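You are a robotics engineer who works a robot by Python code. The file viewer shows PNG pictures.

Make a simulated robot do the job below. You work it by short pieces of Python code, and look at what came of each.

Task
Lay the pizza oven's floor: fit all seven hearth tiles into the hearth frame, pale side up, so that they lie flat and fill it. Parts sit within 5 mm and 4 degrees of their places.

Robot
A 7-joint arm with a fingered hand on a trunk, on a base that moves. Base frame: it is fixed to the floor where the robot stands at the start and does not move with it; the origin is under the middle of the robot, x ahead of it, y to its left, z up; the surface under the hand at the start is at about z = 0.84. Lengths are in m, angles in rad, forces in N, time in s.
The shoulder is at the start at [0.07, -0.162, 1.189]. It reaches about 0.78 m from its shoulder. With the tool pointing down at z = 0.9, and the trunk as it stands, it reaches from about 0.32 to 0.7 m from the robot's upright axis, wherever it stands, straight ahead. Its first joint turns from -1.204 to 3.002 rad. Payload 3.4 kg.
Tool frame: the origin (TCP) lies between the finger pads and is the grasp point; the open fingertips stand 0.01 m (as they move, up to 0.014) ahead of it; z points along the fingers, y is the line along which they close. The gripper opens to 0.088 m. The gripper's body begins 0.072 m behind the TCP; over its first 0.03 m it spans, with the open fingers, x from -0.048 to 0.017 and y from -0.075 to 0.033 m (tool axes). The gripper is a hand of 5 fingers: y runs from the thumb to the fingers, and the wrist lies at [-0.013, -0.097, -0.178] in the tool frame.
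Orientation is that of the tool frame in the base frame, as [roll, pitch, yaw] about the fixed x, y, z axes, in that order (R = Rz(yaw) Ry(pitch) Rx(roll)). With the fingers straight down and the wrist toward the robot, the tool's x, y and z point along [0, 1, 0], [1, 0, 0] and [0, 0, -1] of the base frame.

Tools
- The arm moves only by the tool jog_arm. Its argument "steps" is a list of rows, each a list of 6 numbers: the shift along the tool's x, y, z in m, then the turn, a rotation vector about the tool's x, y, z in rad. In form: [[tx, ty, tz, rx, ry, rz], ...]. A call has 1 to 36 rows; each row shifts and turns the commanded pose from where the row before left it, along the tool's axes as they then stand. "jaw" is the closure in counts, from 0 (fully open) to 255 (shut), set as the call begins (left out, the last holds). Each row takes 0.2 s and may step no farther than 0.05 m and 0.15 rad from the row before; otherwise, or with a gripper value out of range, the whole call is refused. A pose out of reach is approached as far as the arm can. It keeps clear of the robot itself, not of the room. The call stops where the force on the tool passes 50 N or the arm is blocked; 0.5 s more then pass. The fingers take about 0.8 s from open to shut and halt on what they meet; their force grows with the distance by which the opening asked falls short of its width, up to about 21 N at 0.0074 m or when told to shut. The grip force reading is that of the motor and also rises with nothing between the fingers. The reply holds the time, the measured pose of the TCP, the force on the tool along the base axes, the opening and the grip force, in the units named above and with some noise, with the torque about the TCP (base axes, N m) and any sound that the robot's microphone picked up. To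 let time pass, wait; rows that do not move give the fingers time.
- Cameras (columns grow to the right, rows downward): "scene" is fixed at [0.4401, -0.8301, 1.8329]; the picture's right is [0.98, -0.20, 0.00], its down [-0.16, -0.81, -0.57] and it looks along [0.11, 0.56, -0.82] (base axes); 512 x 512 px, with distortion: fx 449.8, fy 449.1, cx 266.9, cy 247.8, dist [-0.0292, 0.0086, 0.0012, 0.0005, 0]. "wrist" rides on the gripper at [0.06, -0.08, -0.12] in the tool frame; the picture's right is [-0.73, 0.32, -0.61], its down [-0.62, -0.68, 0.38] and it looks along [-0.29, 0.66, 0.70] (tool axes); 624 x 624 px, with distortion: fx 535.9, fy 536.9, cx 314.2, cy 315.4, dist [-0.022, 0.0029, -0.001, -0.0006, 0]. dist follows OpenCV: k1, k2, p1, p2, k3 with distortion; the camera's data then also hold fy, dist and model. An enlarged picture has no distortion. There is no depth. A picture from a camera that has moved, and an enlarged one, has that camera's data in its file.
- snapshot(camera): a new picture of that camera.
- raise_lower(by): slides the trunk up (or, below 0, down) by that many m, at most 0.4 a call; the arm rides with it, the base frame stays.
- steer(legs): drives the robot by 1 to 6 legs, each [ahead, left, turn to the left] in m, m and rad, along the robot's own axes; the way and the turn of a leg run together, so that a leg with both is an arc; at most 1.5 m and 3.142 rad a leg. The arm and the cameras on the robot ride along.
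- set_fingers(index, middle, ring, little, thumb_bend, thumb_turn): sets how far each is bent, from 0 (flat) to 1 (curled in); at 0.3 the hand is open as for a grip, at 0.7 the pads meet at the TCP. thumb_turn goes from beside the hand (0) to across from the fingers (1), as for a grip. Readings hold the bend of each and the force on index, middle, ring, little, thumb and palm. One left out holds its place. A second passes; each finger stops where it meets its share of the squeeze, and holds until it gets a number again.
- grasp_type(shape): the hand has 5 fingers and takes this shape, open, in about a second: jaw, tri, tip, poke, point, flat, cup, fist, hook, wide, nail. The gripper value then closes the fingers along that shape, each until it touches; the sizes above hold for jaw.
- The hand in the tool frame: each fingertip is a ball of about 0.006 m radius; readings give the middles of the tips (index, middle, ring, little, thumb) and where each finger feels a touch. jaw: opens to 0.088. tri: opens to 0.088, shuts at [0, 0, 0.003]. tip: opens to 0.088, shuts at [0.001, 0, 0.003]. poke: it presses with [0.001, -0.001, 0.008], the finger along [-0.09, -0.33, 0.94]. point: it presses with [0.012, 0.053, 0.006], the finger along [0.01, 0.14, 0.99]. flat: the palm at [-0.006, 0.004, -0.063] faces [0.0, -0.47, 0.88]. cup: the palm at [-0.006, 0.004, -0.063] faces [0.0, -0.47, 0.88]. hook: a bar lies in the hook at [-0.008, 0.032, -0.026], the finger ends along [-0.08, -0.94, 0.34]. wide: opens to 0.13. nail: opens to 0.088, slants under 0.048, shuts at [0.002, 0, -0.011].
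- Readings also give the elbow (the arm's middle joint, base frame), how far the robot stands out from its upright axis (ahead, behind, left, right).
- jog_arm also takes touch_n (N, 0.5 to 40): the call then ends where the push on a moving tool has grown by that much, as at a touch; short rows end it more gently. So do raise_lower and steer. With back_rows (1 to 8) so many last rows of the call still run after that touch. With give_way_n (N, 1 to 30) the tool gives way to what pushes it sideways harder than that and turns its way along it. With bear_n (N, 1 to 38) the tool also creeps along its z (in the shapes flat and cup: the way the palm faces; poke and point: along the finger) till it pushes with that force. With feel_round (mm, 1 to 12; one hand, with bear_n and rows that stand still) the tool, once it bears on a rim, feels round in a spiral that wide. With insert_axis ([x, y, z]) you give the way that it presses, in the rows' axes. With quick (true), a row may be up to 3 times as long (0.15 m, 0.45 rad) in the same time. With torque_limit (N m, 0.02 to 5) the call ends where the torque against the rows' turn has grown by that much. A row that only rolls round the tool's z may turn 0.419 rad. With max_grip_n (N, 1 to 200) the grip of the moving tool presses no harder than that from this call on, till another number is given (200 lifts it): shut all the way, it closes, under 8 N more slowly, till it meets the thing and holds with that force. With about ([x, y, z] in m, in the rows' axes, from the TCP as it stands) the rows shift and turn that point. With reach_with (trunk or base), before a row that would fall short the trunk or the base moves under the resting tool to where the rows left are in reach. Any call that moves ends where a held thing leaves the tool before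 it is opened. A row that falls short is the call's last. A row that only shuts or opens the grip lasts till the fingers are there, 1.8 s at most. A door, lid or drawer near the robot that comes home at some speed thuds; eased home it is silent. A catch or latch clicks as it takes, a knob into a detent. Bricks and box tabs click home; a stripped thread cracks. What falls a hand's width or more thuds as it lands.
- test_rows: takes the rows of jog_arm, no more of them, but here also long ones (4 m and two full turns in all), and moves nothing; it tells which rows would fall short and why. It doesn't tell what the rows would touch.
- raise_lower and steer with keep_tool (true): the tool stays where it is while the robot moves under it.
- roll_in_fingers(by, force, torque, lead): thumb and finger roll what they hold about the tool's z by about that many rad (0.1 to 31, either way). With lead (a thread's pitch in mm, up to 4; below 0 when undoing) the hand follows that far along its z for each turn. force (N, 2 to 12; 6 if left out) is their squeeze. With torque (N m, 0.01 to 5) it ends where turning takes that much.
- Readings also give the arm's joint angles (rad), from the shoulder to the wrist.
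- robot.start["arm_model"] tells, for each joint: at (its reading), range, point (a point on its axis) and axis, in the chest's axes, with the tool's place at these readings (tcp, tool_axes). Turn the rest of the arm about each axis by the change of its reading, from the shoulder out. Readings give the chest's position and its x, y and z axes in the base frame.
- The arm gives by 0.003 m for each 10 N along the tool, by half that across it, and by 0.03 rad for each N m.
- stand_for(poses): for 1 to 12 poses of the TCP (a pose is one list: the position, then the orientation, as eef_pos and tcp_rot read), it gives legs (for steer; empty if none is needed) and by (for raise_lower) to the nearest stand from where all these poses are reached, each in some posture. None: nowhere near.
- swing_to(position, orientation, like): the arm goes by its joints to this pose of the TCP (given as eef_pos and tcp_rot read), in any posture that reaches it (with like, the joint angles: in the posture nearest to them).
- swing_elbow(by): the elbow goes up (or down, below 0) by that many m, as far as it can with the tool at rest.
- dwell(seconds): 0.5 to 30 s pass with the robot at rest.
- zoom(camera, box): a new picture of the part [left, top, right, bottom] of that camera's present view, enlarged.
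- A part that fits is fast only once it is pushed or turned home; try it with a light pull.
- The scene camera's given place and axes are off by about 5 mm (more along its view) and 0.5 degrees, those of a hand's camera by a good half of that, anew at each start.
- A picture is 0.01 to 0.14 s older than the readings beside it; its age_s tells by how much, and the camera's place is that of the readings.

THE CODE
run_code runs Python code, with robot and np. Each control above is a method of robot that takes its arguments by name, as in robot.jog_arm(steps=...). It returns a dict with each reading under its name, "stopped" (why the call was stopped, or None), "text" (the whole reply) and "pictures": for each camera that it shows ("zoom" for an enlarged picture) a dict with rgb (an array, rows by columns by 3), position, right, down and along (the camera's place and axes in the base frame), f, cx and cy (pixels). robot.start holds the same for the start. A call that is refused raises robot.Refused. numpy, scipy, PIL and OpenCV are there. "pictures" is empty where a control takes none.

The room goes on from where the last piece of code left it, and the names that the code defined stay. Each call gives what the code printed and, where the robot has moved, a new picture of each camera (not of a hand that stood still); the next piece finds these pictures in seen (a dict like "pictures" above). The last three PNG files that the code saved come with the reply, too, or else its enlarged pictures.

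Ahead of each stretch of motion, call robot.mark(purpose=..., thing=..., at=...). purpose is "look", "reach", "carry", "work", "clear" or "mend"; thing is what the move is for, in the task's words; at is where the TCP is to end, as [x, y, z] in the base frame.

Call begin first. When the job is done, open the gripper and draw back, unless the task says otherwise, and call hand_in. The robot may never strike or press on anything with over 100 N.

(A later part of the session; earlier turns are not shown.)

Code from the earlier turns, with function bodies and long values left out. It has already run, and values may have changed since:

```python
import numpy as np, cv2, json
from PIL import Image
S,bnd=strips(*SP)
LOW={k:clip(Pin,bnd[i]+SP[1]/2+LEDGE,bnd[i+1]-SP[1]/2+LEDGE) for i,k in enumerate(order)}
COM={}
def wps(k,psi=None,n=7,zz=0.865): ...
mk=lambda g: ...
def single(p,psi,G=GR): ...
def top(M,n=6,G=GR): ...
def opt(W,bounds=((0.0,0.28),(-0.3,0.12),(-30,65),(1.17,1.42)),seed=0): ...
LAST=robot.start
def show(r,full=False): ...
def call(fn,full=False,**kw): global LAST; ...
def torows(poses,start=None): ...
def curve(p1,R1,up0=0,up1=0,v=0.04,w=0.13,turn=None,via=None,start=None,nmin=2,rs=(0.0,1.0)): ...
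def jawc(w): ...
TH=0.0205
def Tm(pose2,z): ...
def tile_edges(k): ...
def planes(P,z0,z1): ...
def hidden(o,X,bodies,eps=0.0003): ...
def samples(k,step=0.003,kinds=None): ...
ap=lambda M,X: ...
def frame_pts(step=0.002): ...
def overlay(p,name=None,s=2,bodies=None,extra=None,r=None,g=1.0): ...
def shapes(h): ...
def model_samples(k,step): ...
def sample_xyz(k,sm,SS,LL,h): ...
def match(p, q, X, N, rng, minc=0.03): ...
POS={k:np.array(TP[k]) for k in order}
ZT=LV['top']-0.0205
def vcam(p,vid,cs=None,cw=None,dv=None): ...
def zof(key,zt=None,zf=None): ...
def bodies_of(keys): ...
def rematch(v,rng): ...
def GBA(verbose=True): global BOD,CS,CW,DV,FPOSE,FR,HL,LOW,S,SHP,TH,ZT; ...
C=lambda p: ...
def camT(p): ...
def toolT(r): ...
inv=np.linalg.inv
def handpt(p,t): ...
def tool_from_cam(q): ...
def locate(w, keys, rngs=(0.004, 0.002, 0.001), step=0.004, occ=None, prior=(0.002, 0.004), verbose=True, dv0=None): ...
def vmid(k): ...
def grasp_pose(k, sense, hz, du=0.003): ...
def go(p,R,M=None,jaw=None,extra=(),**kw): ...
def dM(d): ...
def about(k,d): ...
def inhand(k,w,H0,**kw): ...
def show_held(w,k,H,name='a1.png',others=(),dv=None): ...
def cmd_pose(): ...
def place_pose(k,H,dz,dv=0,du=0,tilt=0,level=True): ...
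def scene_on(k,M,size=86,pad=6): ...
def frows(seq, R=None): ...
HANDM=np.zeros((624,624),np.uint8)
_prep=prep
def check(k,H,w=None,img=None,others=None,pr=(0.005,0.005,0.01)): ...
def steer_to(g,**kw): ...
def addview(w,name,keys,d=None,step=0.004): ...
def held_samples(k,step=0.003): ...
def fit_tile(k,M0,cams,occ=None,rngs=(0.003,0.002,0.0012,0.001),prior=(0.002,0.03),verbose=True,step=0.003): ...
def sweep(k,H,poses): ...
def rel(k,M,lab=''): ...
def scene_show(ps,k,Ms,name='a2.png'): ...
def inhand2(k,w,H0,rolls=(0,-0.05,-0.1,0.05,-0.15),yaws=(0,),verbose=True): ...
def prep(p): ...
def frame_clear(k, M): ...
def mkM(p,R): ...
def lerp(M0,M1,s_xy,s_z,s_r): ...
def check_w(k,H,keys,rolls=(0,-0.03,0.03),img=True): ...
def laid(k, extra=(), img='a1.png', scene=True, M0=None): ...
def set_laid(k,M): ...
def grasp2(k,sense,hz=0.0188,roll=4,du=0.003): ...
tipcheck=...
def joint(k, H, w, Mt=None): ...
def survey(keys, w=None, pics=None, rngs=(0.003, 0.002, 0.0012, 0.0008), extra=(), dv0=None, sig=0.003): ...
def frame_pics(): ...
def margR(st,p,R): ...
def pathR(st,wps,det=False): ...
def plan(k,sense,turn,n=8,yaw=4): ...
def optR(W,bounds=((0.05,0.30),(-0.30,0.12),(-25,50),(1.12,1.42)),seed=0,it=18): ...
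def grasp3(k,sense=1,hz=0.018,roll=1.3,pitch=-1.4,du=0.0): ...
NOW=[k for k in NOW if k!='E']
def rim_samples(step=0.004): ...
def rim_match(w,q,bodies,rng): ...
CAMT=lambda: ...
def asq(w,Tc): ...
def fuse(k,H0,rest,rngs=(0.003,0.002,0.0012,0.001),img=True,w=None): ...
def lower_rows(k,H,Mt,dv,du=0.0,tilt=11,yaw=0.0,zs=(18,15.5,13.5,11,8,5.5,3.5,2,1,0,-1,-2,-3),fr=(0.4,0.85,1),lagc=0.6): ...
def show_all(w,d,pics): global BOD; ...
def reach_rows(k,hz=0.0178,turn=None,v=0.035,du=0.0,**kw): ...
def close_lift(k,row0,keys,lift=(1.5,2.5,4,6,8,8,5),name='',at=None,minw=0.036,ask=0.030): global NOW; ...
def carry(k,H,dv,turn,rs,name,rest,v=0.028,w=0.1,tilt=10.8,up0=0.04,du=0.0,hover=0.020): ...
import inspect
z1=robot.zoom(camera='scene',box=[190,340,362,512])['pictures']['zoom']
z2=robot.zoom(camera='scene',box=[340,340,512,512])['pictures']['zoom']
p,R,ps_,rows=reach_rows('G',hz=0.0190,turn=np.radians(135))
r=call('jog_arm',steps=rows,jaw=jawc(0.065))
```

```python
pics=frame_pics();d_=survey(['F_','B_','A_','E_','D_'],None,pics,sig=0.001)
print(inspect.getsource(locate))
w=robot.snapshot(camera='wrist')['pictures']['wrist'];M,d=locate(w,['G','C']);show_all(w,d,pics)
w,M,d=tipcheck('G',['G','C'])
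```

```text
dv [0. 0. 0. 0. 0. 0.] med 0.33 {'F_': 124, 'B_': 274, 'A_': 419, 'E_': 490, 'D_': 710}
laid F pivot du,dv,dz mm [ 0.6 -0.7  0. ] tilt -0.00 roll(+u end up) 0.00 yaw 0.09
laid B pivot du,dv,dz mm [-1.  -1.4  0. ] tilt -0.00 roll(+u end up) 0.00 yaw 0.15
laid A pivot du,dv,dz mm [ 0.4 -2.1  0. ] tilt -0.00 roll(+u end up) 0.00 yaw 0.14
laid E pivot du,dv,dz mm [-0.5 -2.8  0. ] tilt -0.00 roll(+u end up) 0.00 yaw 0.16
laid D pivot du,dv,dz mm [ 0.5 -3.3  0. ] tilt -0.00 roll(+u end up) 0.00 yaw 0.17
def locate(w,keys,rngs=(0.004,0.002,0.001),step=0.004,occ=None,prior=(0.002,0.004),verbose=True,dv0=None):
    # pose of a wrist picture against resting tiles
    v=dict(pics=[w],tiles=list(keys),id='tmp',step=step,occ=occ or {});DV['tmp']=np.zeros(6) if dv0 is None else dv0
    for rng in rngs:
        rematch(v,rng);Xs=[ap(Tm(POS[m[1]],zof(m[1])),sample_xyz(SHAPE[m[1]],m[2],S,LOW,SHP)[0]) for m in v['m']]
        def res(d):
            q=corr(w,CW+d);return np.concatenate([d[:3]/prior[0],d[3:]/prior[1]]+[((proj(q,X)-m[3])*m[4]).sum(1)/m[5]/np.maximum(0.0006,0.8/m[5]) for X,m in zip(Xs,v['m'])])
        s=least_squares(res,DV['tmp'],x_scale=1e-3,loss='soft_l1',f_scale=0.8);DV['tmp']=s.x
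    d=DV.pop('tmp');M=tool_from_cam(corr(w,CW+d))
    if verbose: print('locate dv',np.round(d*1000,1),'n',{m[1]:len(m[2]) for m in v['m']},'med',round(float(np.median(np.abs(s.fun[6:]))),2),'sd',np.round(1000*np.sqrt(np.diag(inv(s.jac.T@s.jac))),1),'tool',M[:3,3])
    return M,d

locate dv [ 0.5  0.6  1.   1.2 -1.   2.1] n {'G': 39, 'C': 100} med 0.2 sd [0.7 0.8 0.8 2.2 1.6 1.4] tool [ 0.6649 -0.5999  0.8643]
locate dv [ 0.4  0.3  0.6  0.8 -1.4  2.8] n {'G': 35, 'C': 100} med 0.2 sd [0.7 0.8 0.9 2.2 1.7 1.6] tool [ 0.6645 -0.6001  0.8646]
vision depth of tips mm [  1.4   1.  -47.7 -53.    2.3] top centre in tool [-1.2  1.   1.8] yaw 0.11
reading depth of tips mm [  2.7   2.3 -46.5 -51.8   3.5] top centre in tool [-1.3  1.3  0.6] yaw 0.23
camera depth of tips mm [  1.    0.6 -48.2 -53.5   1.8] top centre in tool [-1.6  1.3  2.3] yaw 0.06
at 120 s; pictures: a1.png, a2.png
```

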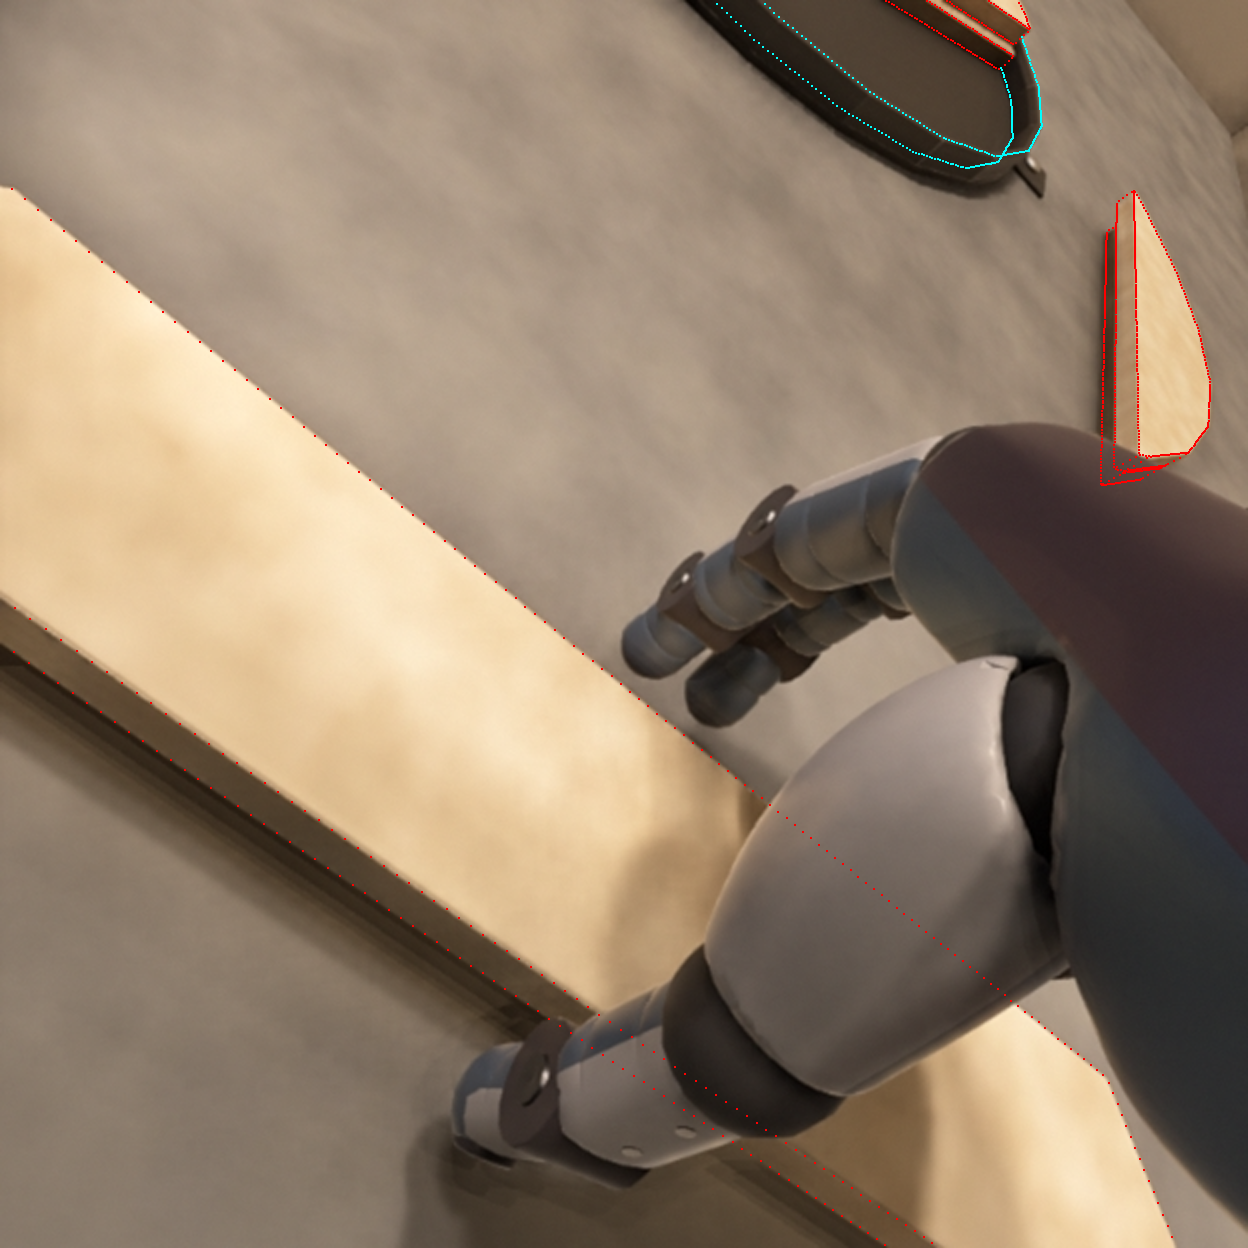

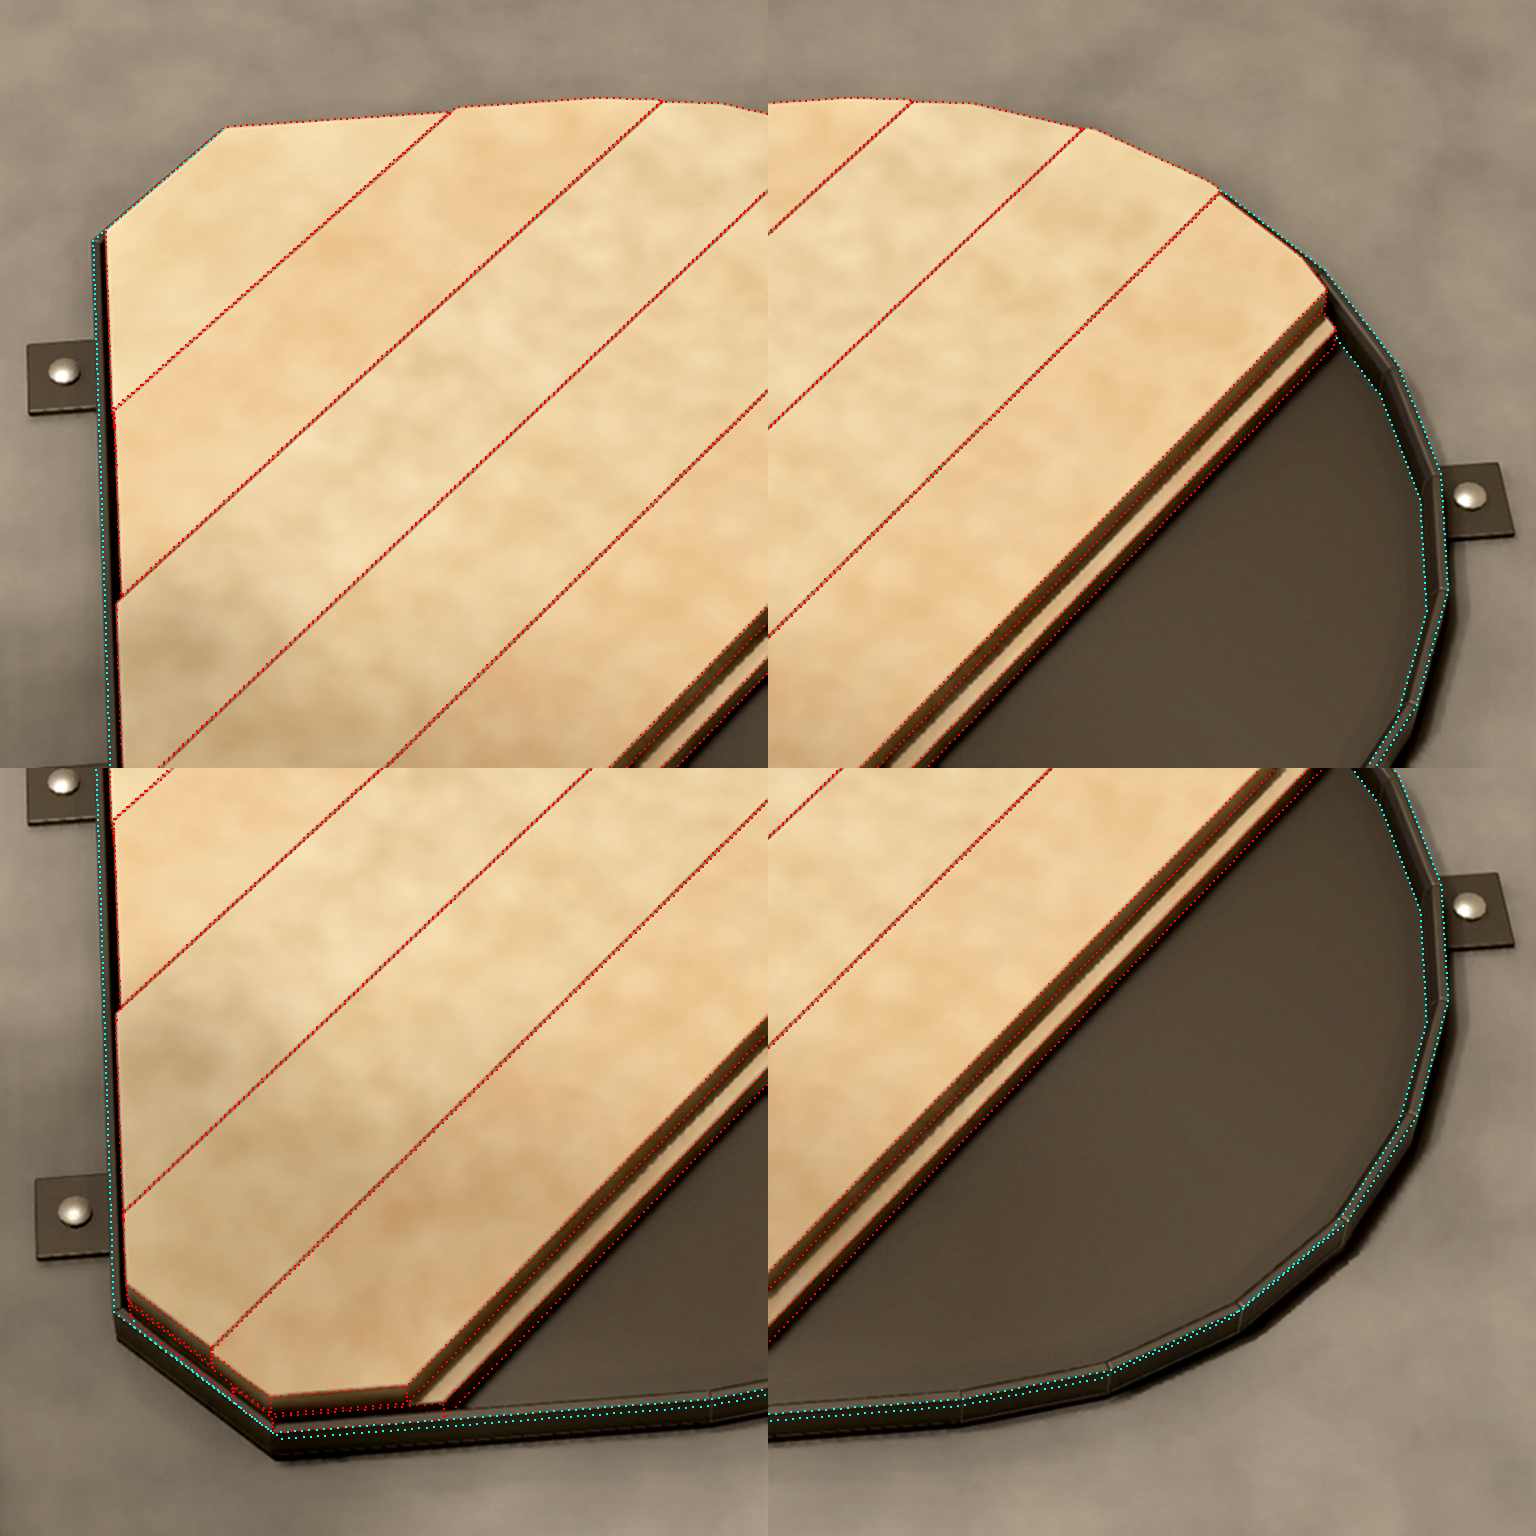

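```python
robot.mark(purpose='reach',thing='sixth hearth tile',at=[0.6657,-0.599,0.8595])
pp,_=place_pose('G',inv(M)@Tm(POS['G'],ZT),0.0,-0.0017,0,tilt=np.radians(10.5));print(pp)
H,w=close_lift('G',[-0.0012,0.001,0.0038,0,0,0],['G','C'],name='sixth hearth tile',at=[float(x) for x in pp])
```

```text
[ 0.667  -0.1999  0.874 ]
t 121.8 stop None p [ 0.6657 -0.5997  0.8602] psi 83.58 tiltx,y(deg) 1.09 1.29 F [-0.3, 1.5, -0.1] T [0.02, -0.07, 0.03] w 0.0392 gf 20.8
  q [1.478, 1.131, -2.014, 1.229, 2.482, -1.091, -1.77] ff [9.5, 12.4, 0.0, 0.1, 20.5, 0.0] base [0.2196, -0.2504, -0.009] chest [0.2198, -0.2544, 1.1877]
[[0.008, 0.0285, 0.0032], [-0.0082, 0.0288, 0.0035], [-0.0212, -0.0054, -0.0518], [-0.0302, -0.0069, -0.0575], [0.0001, -0.0277, 0.0026]] [[0.0085, 0.0258, 0.0033], [-0.0093, 0.0252, 0.0041], None, None, [-0.0003, -0.024, 0.0028]] [0.09, 0.99, 0.7]
locate dv [ 0.7  0.9  0.7  2.  -1.3  1.8] n {'G': 33, 'C': 104} med 0.31 sd [0.8 0.9 0.9 2.4 1.8 1.7] tool [ 0.6659 -0.5994  0.8615]
vision depth of tips mm [  3.6   4.3 -50.  -55.4   4.5] top centre in tool [ 0.1  0.2 -1.2] yaw 0.13
reading depth of tips mm [  4.9   5.6 -48.7 -54.2   5.8] top centre in tool [-0.   0.6 -2.5] yaw 0.23
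camera depth of tips mm [  3.2   3.8 -50.5 -56.    3.9] top centre in tool [-0.8  0.4 -0.7] yaw 0.15
NOT LIFTED
at 122 s; pictures: scene, wrist
```

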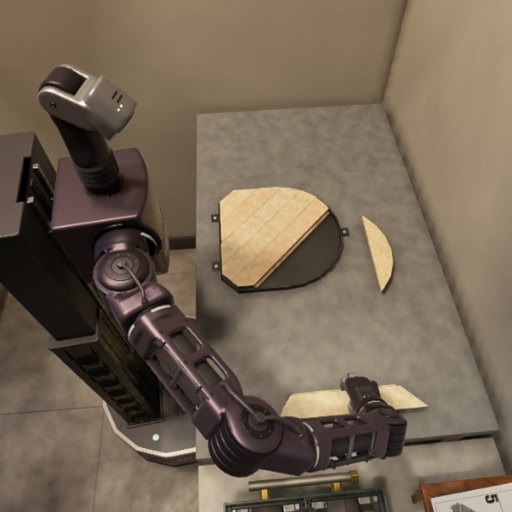

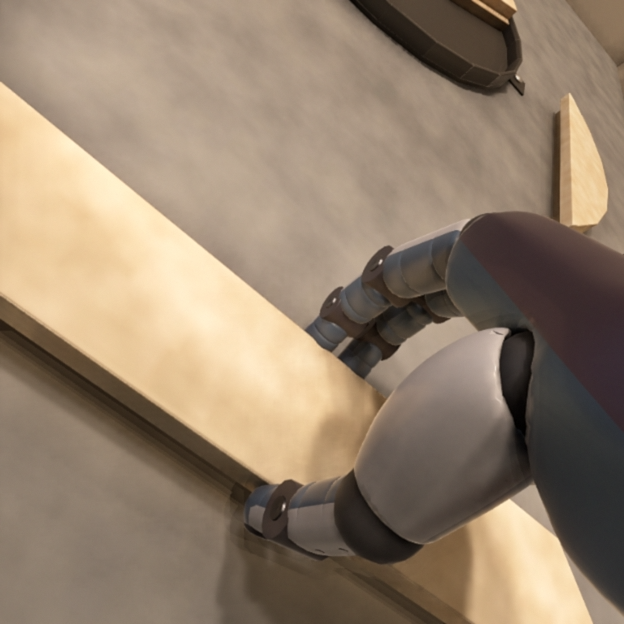

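```python
H2=inhand2('G',w,H,rolls=(0,-0.03,0.03))
show_held(w,'G',H2,others=[x for x in NOW if x!='G'])
```

```text
score 43  top centre in tool [-0.8 -0.  -1.9] u axis [-0.9999  0.0115 -0.0092] normal [ 0.0095  0.025  -0.9996]
at 122 s; pictures: a1.png
```

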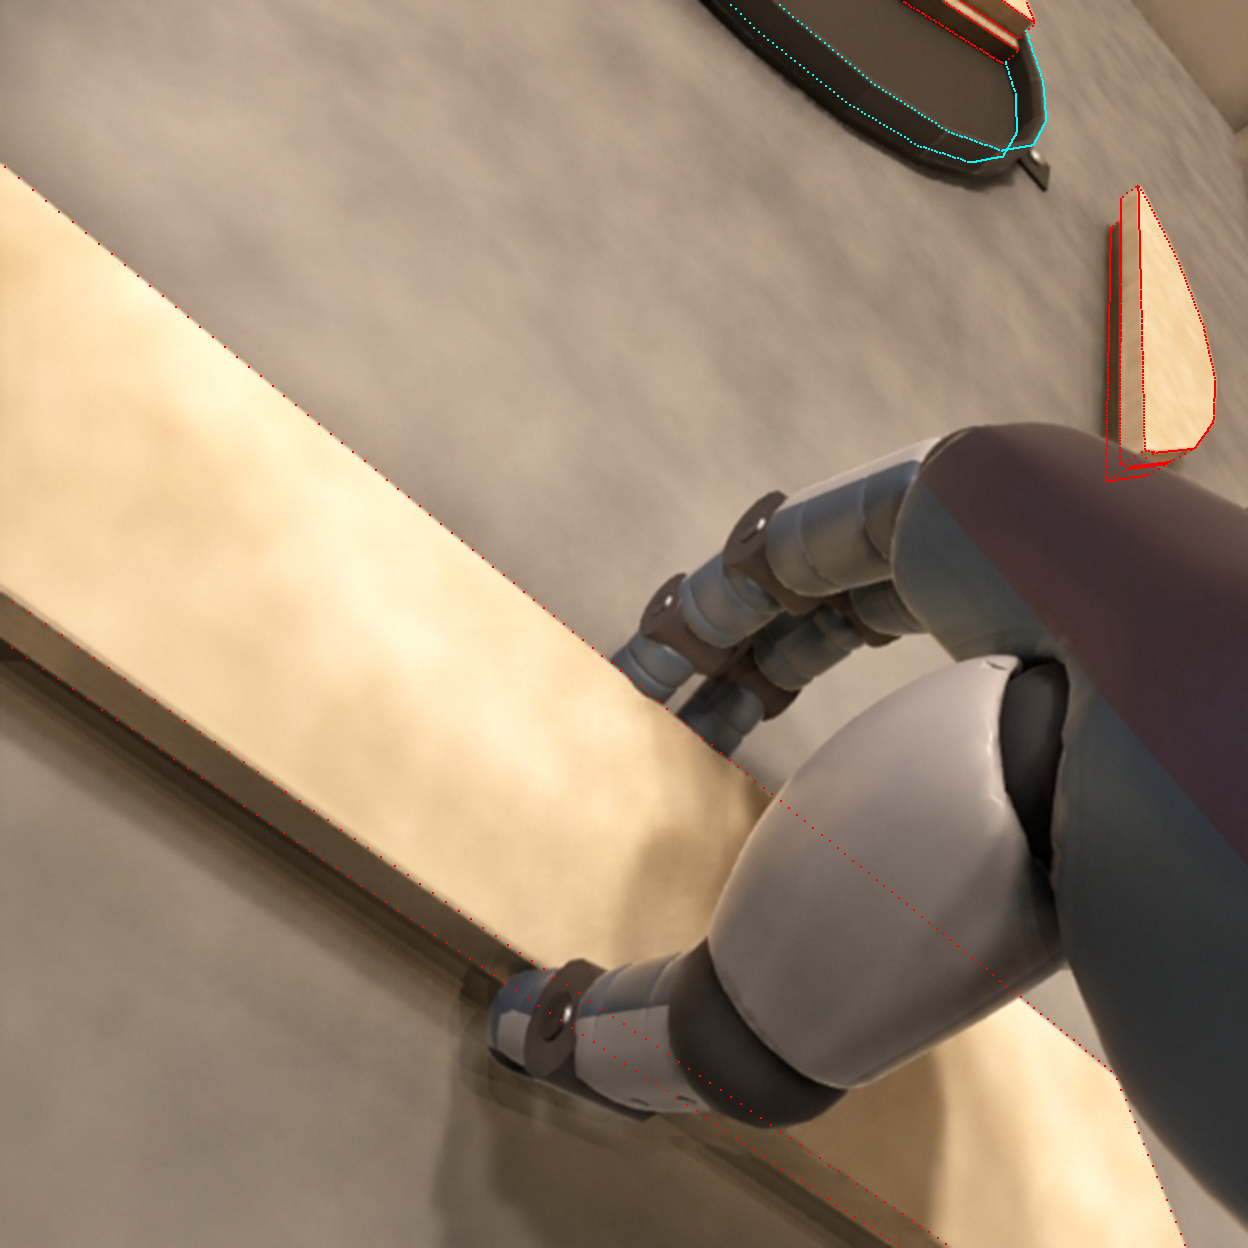

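```python
print([w['rgb'][y,x].tolist() for x,y in ((20,130),(100,200),(200,330),(20,280),(150,370),(540,560),(200,150),(100,450))])
robot.mark(purpose='carry',thing='sixth hearth tile',at=[0.667,-0.2,0.871])
r=call('jog_arm',steps=frows([(0,0,z) for z in (1.5,2.5,4,6,8,8,5)]));print(r['fingertips'],r.get('touch'));NOW=[x for x in NOW if x!='G']
w=robot.snapshot(camera='wrist')['pictures']['wrist'];H=inhand2('G',w,H2,rolls=(0,-0.03,0.03))
Ms,ps=joint('G',H,w);print(ap(inv(toolT(LAST))@Ms,np.r_[COM['G'][0],vmid('G'),TH]),(inv(toolT(LAST))@Ms)[:3,0],'world u axis',Ms[:3,0]);show_held(w,'G',H,others=NOW)
```

```text
[[252, 218, 168], [255, 244, 206], [254, 238, 201], [247, 214, 167], [241, 206, 160], [255, 234, 193], [199, 178, 156], [155, 136, 117]]
t 124.0 stop None p [ 0.666  -0.5979  0.8942] psi 83.64 tiltx,y(deg) 1.15 1.18 F [-0.1, 0.0, -6.3] T [-0.01, 0.03, 0.01] w 0.0382 gf 20.8
  q [1.555, 1.173, -2.004, 1.297, 2.429, -1.129, -1.688] ff [9.3, 11.2, 0.0, 0.0, 20.5, 0.1] base [0.2196, -0.2504, -0.009] chest [0.2207, -0.2555, 1.1912]
[[0.007, 0.0283, 0.0036], [-0.0082, 0.0288, 0.0035], [-0.0213, -0.0048, -0.0558], [-0.03, -0.0053, -0.0587], [0.0001, -0.0277, 0.0026]] [[0.0072, 0.0248, 0.0028], [-0.0066, 0.0246, 0.0044], None, None, [0.0002, -0.0255, 0.0033]]
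score 49  top centre in tool [-0.  -0.6 -1.1] u axis [-0.9995 -0.0143  0.0267] normal [-0.027   0.0177 -0.9995]
fit G n [138, 91, 69] med 0.19 d [ 0.1  0.3 -0.7] [-0.04 -0.39 -0.13]
[-0.0001 -0.0003 -0.0004] [-0.9997 -0.0164  0.0198] world u axis [ 0.9912 -0.1262 -0.0402]
at 124 s; pictures: scene, wrist, a1.png
```

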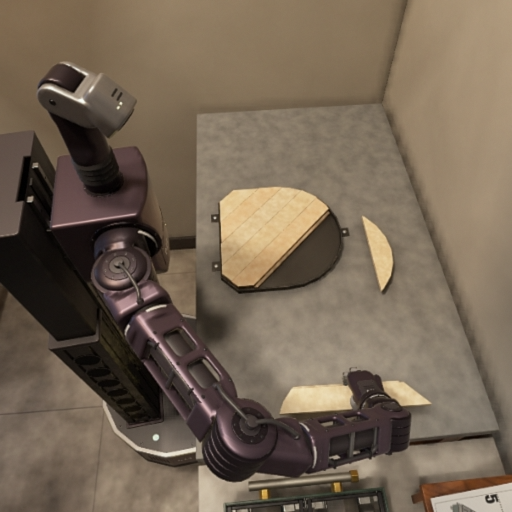

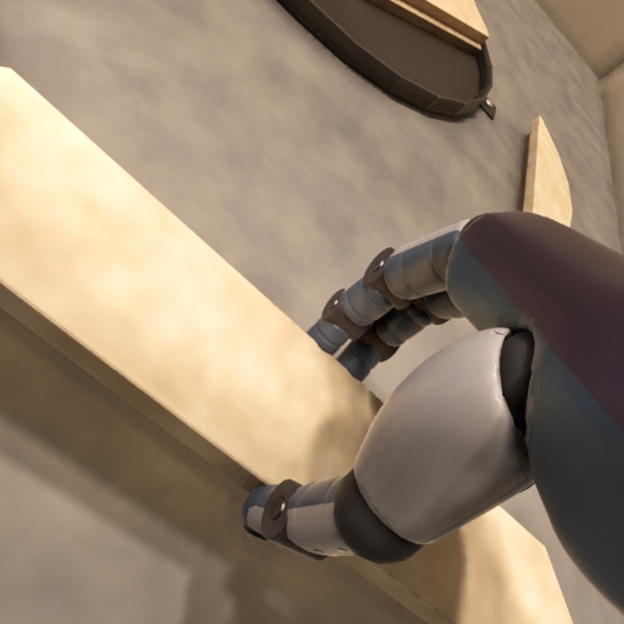

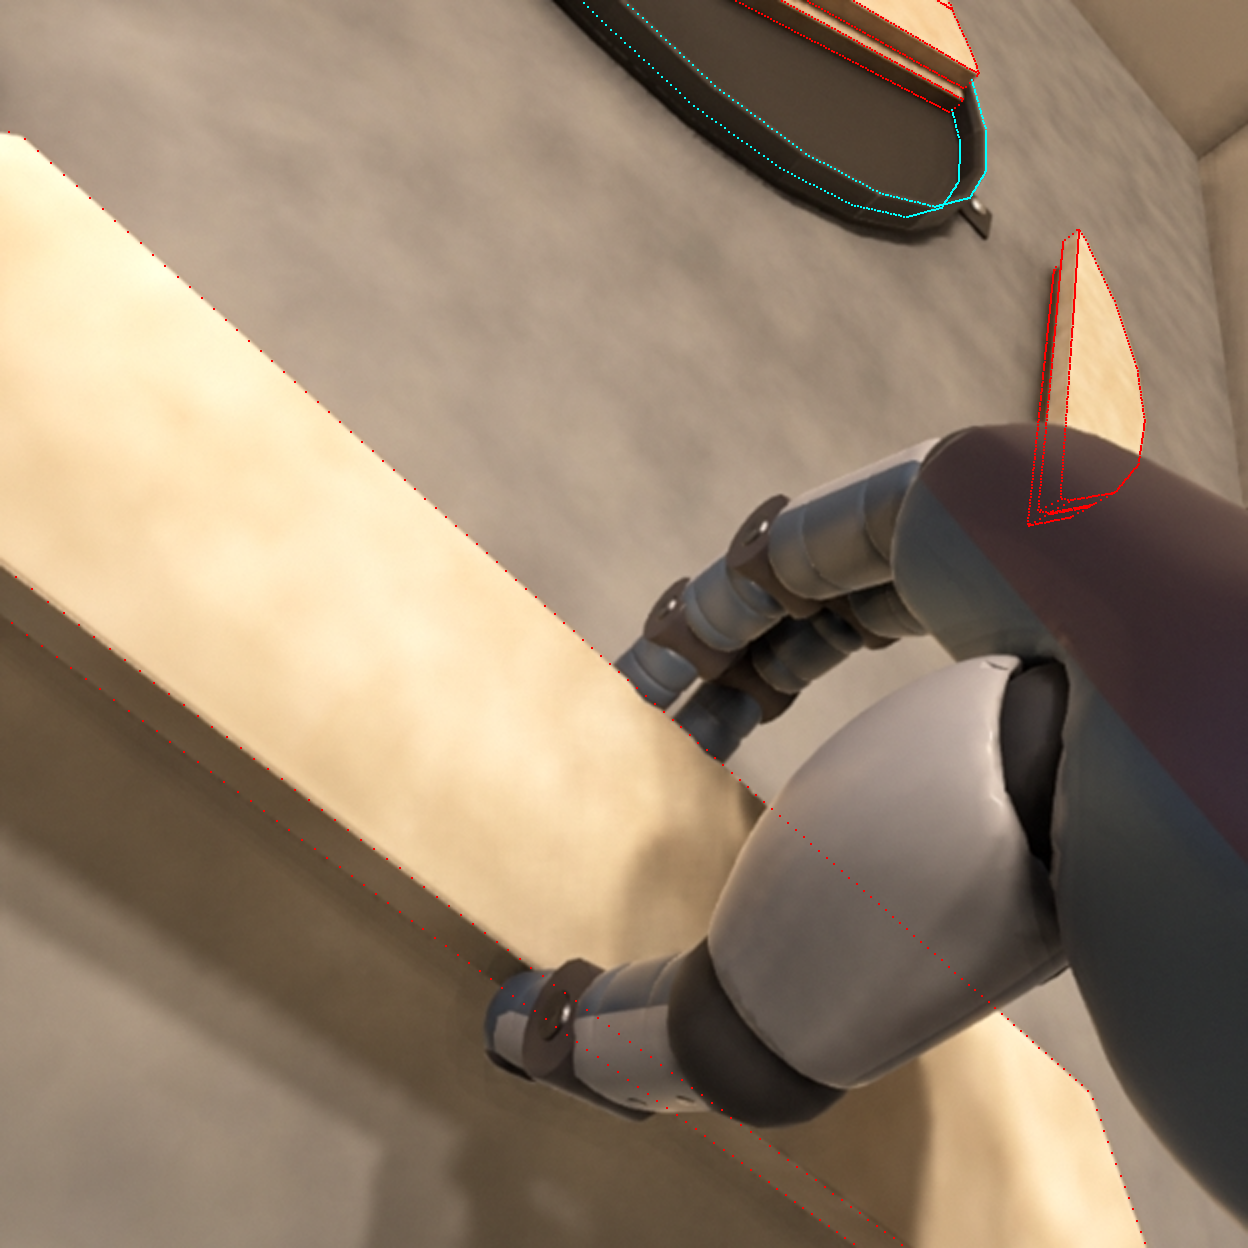

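```python
def prep(p):
    new='L3' not in p;_prep(p)
    if (new or 'fix' not in p) and 'dist' in p and p['rgb'].shape[0]==624:
        b=cv2.GaussianBlur(p['rgb'].astype(np.float32),(0,0),1.0);p['Tc']&=(HANDM==0)&(b[...,0]-b[...,2]>50);p['Tc']|=(HANDM==0)&(b[...,0]>236)&(b[...,0]-b[...,2]>28);p['fix']=1
    return p
w=robot.snapshot(camera='wrist')['pictures']['wrist'];H=inhand2('G',w,H,rolls=(0,-0.02,0.02))
Ms,ps=joint('G',H,w);print(ap(inv(toolT(LAST))@Ms,np.r_[COM['G'][0],vmid('G'),TH]),(inv(toolT(LAST))@Ms)[:3,0],'world u axis',Ms[:3,0])
rows,p2,ok=carry('G',H,-0.0020,-135,(0.05,0.9),'sixth hearth tile',['D_'],hover=0.021)
print(np.round(S['G']*1000,1),np.round(LOW['G']*1000,1),COM['G'])
```

```text
score 77  top centre in tool [-0.3 -0.8 -1.3] u axis [-0.9995 -0.012   0.0301] normal [-0.0304  0.0194 -0.9994]
fit G n [138, 91, 70] med 0.19 d [-0.3  0.3 -0.6] [-0.01 -0.47 -0.23]
[-0.     -0.0004 -0.0007] [-0.9996 -0.0159  0.0218] world u axis [ 0.9912 -0.1256 -0.0421]
wall [142 146 151 158 166 176 186 198 210 223 231 238 247 256 266 277 287 299 301 292 284 276 268 262 256 251 247 248 249] 
height [33 40 44 47 50 52 53 54 55 55 56 56 57 57 57 56 56 56 55 55 54 53 52 50 48 45 40 32 25] north 468
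29 every row is in reach
fingertips at the last pose, as now bent (base frame): [[0.69, -0.218, 0.861], [0.678, -0.227, 0.86], [0.655, -0.218, 0.924], [0.648, -0.224, 0.928], [0.649, -0.18, 0.87]]
[[-147.8   56. ]
 [-138.    79.7]
 [-118.6  105. ]
 [ 120.4  105. ]
 [ 169.4   56. ]] [[-144.9   63.1]
 [-138.    79.7]
 [-113.1  112.2]
 [ 113.2  112.2]
 [ 162.3   63.1]] [0.0043 0.0824]
at 124 s; pictures: scene, wrist, 362_zoom.png, 363_zoom.png, 364_zoom.png
```

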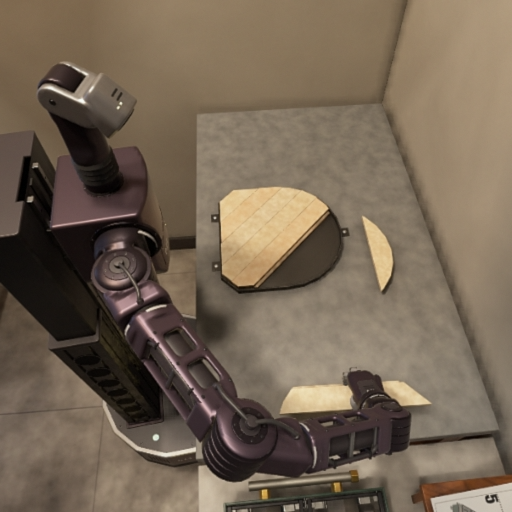

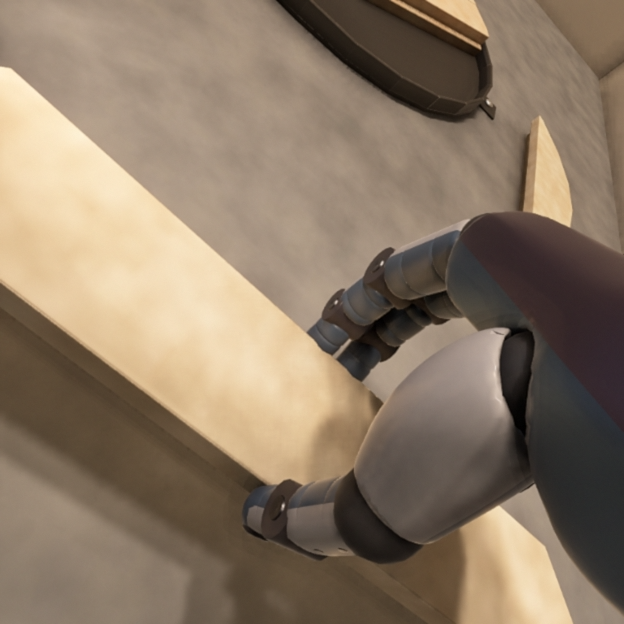

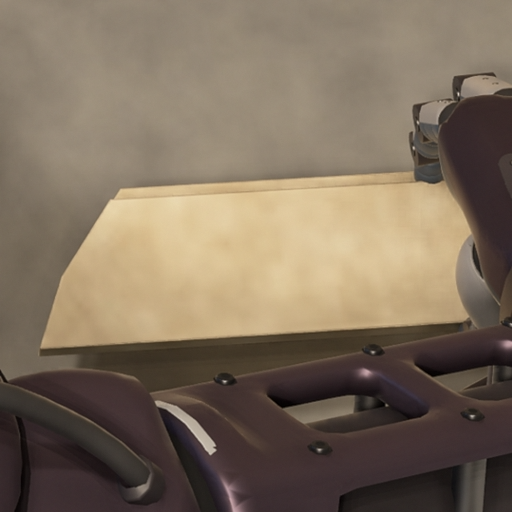

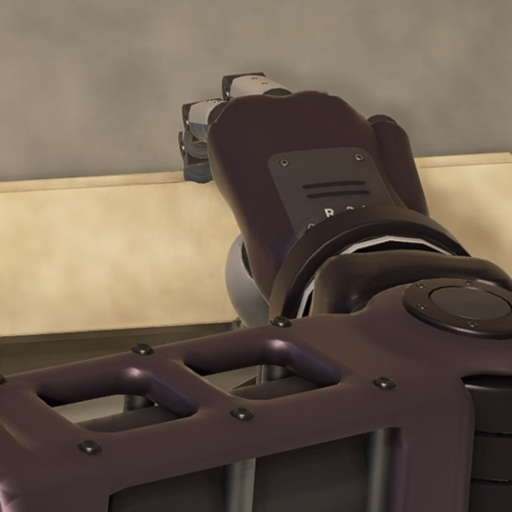

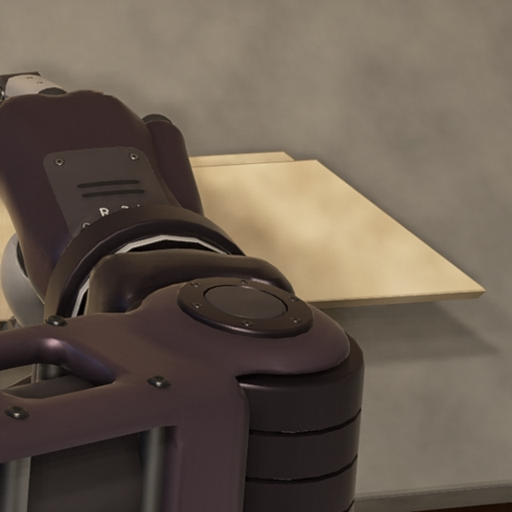

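```python
H=mkM(*lerp(H,inv(toolT(LAST))@Ms,.5,.5,.5))
rows,p2,ok=carry('G',H,-0.0020,-135,(0.05,0.9),'sixth hearth tile',['D_'],hover=0.024,tilt=10.5)
if ok:
    robot.mark(purpose='carry',thing='sixth hearth tile',at=[float(x) for x in p2])
    r=call('jog_arm',steps=rows);print(r['fingertips'],r.get('touch'))
    H,Mt,Mf=fuse('G',H,['D_'])
```

```text
wall [142 146 151 158 166 176 186 198 210 223 231 238 247 256 266 277 287 299 300 292 283 276 268 262 256 251 247 248 249] 
height [33 40 45 48 50 52 54 55 56 57 57 58 58 58 58 58 58 58 57 57 56 55 54 52 50 48 42 35 28] north 468
29 every row is in reach
fingertips at the last pose, as now bent (base frame): [[0.689, -0.218, 0.861], [0.678, -0.227, 0.86], [0.655, -0.217, 0.924], [0.647, -0.223, 0.928], [0.649, -0.179, 0.87]]
t 130.9 stop None p [ 0.6665 -0.2005  0.8951] psi -50.45 tiltx,y(deg) -1.26 -9.44 F [-0.5, 0.3, -5.7] T [-0.02, -0.03, 0.0] w 0.0377 gf 20.4
  q [1.738, -0.056, -2.138, 1.641, 1.443, -1.396, 2.569] ff [9.6, 11.8, 0.1, 0.1, 20.3, 0.0] base [0.2196, -0.2504, -0.009] chest [0.2204, -0.2537, 1.1881]
[[0.0078, 0.0279, 0.0048], [-0.0082, 0.0288, 0.0035], [-0.0213, -0.0048, -0.0558], [-0.03, -0.0053, -0.0587], [0.0001, -0.0277, 0.0026]] [[0.008, 0.0252, 0.0038], [-0.0081, 0.0249, 0.0033], None, None, [0.0006, -0.0253, 0.0035]]
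n held [97, 122, 121, 137, 137] fixed [48, 52] med 0.13 x [-0.1  0.3 -0.3 -0.7 -1.9 -2.   0.5  0.2 -0.3  3.4 -0.2  0.8]
 top centre in tool [-0.4 -0.6  0. ] tool-reading [ 0.2  0.6 -0.3] cmd-tool [-0.3 -0.2 -0.4]
FUSED G pivot du,dv,dz mm [ 0.2 -2.1 22.9] tilt 10.26 roll(+u end up) 1.13 yaw 1.16
at 131 s; pictures: scene, wrist, a1.png, a2.png
```

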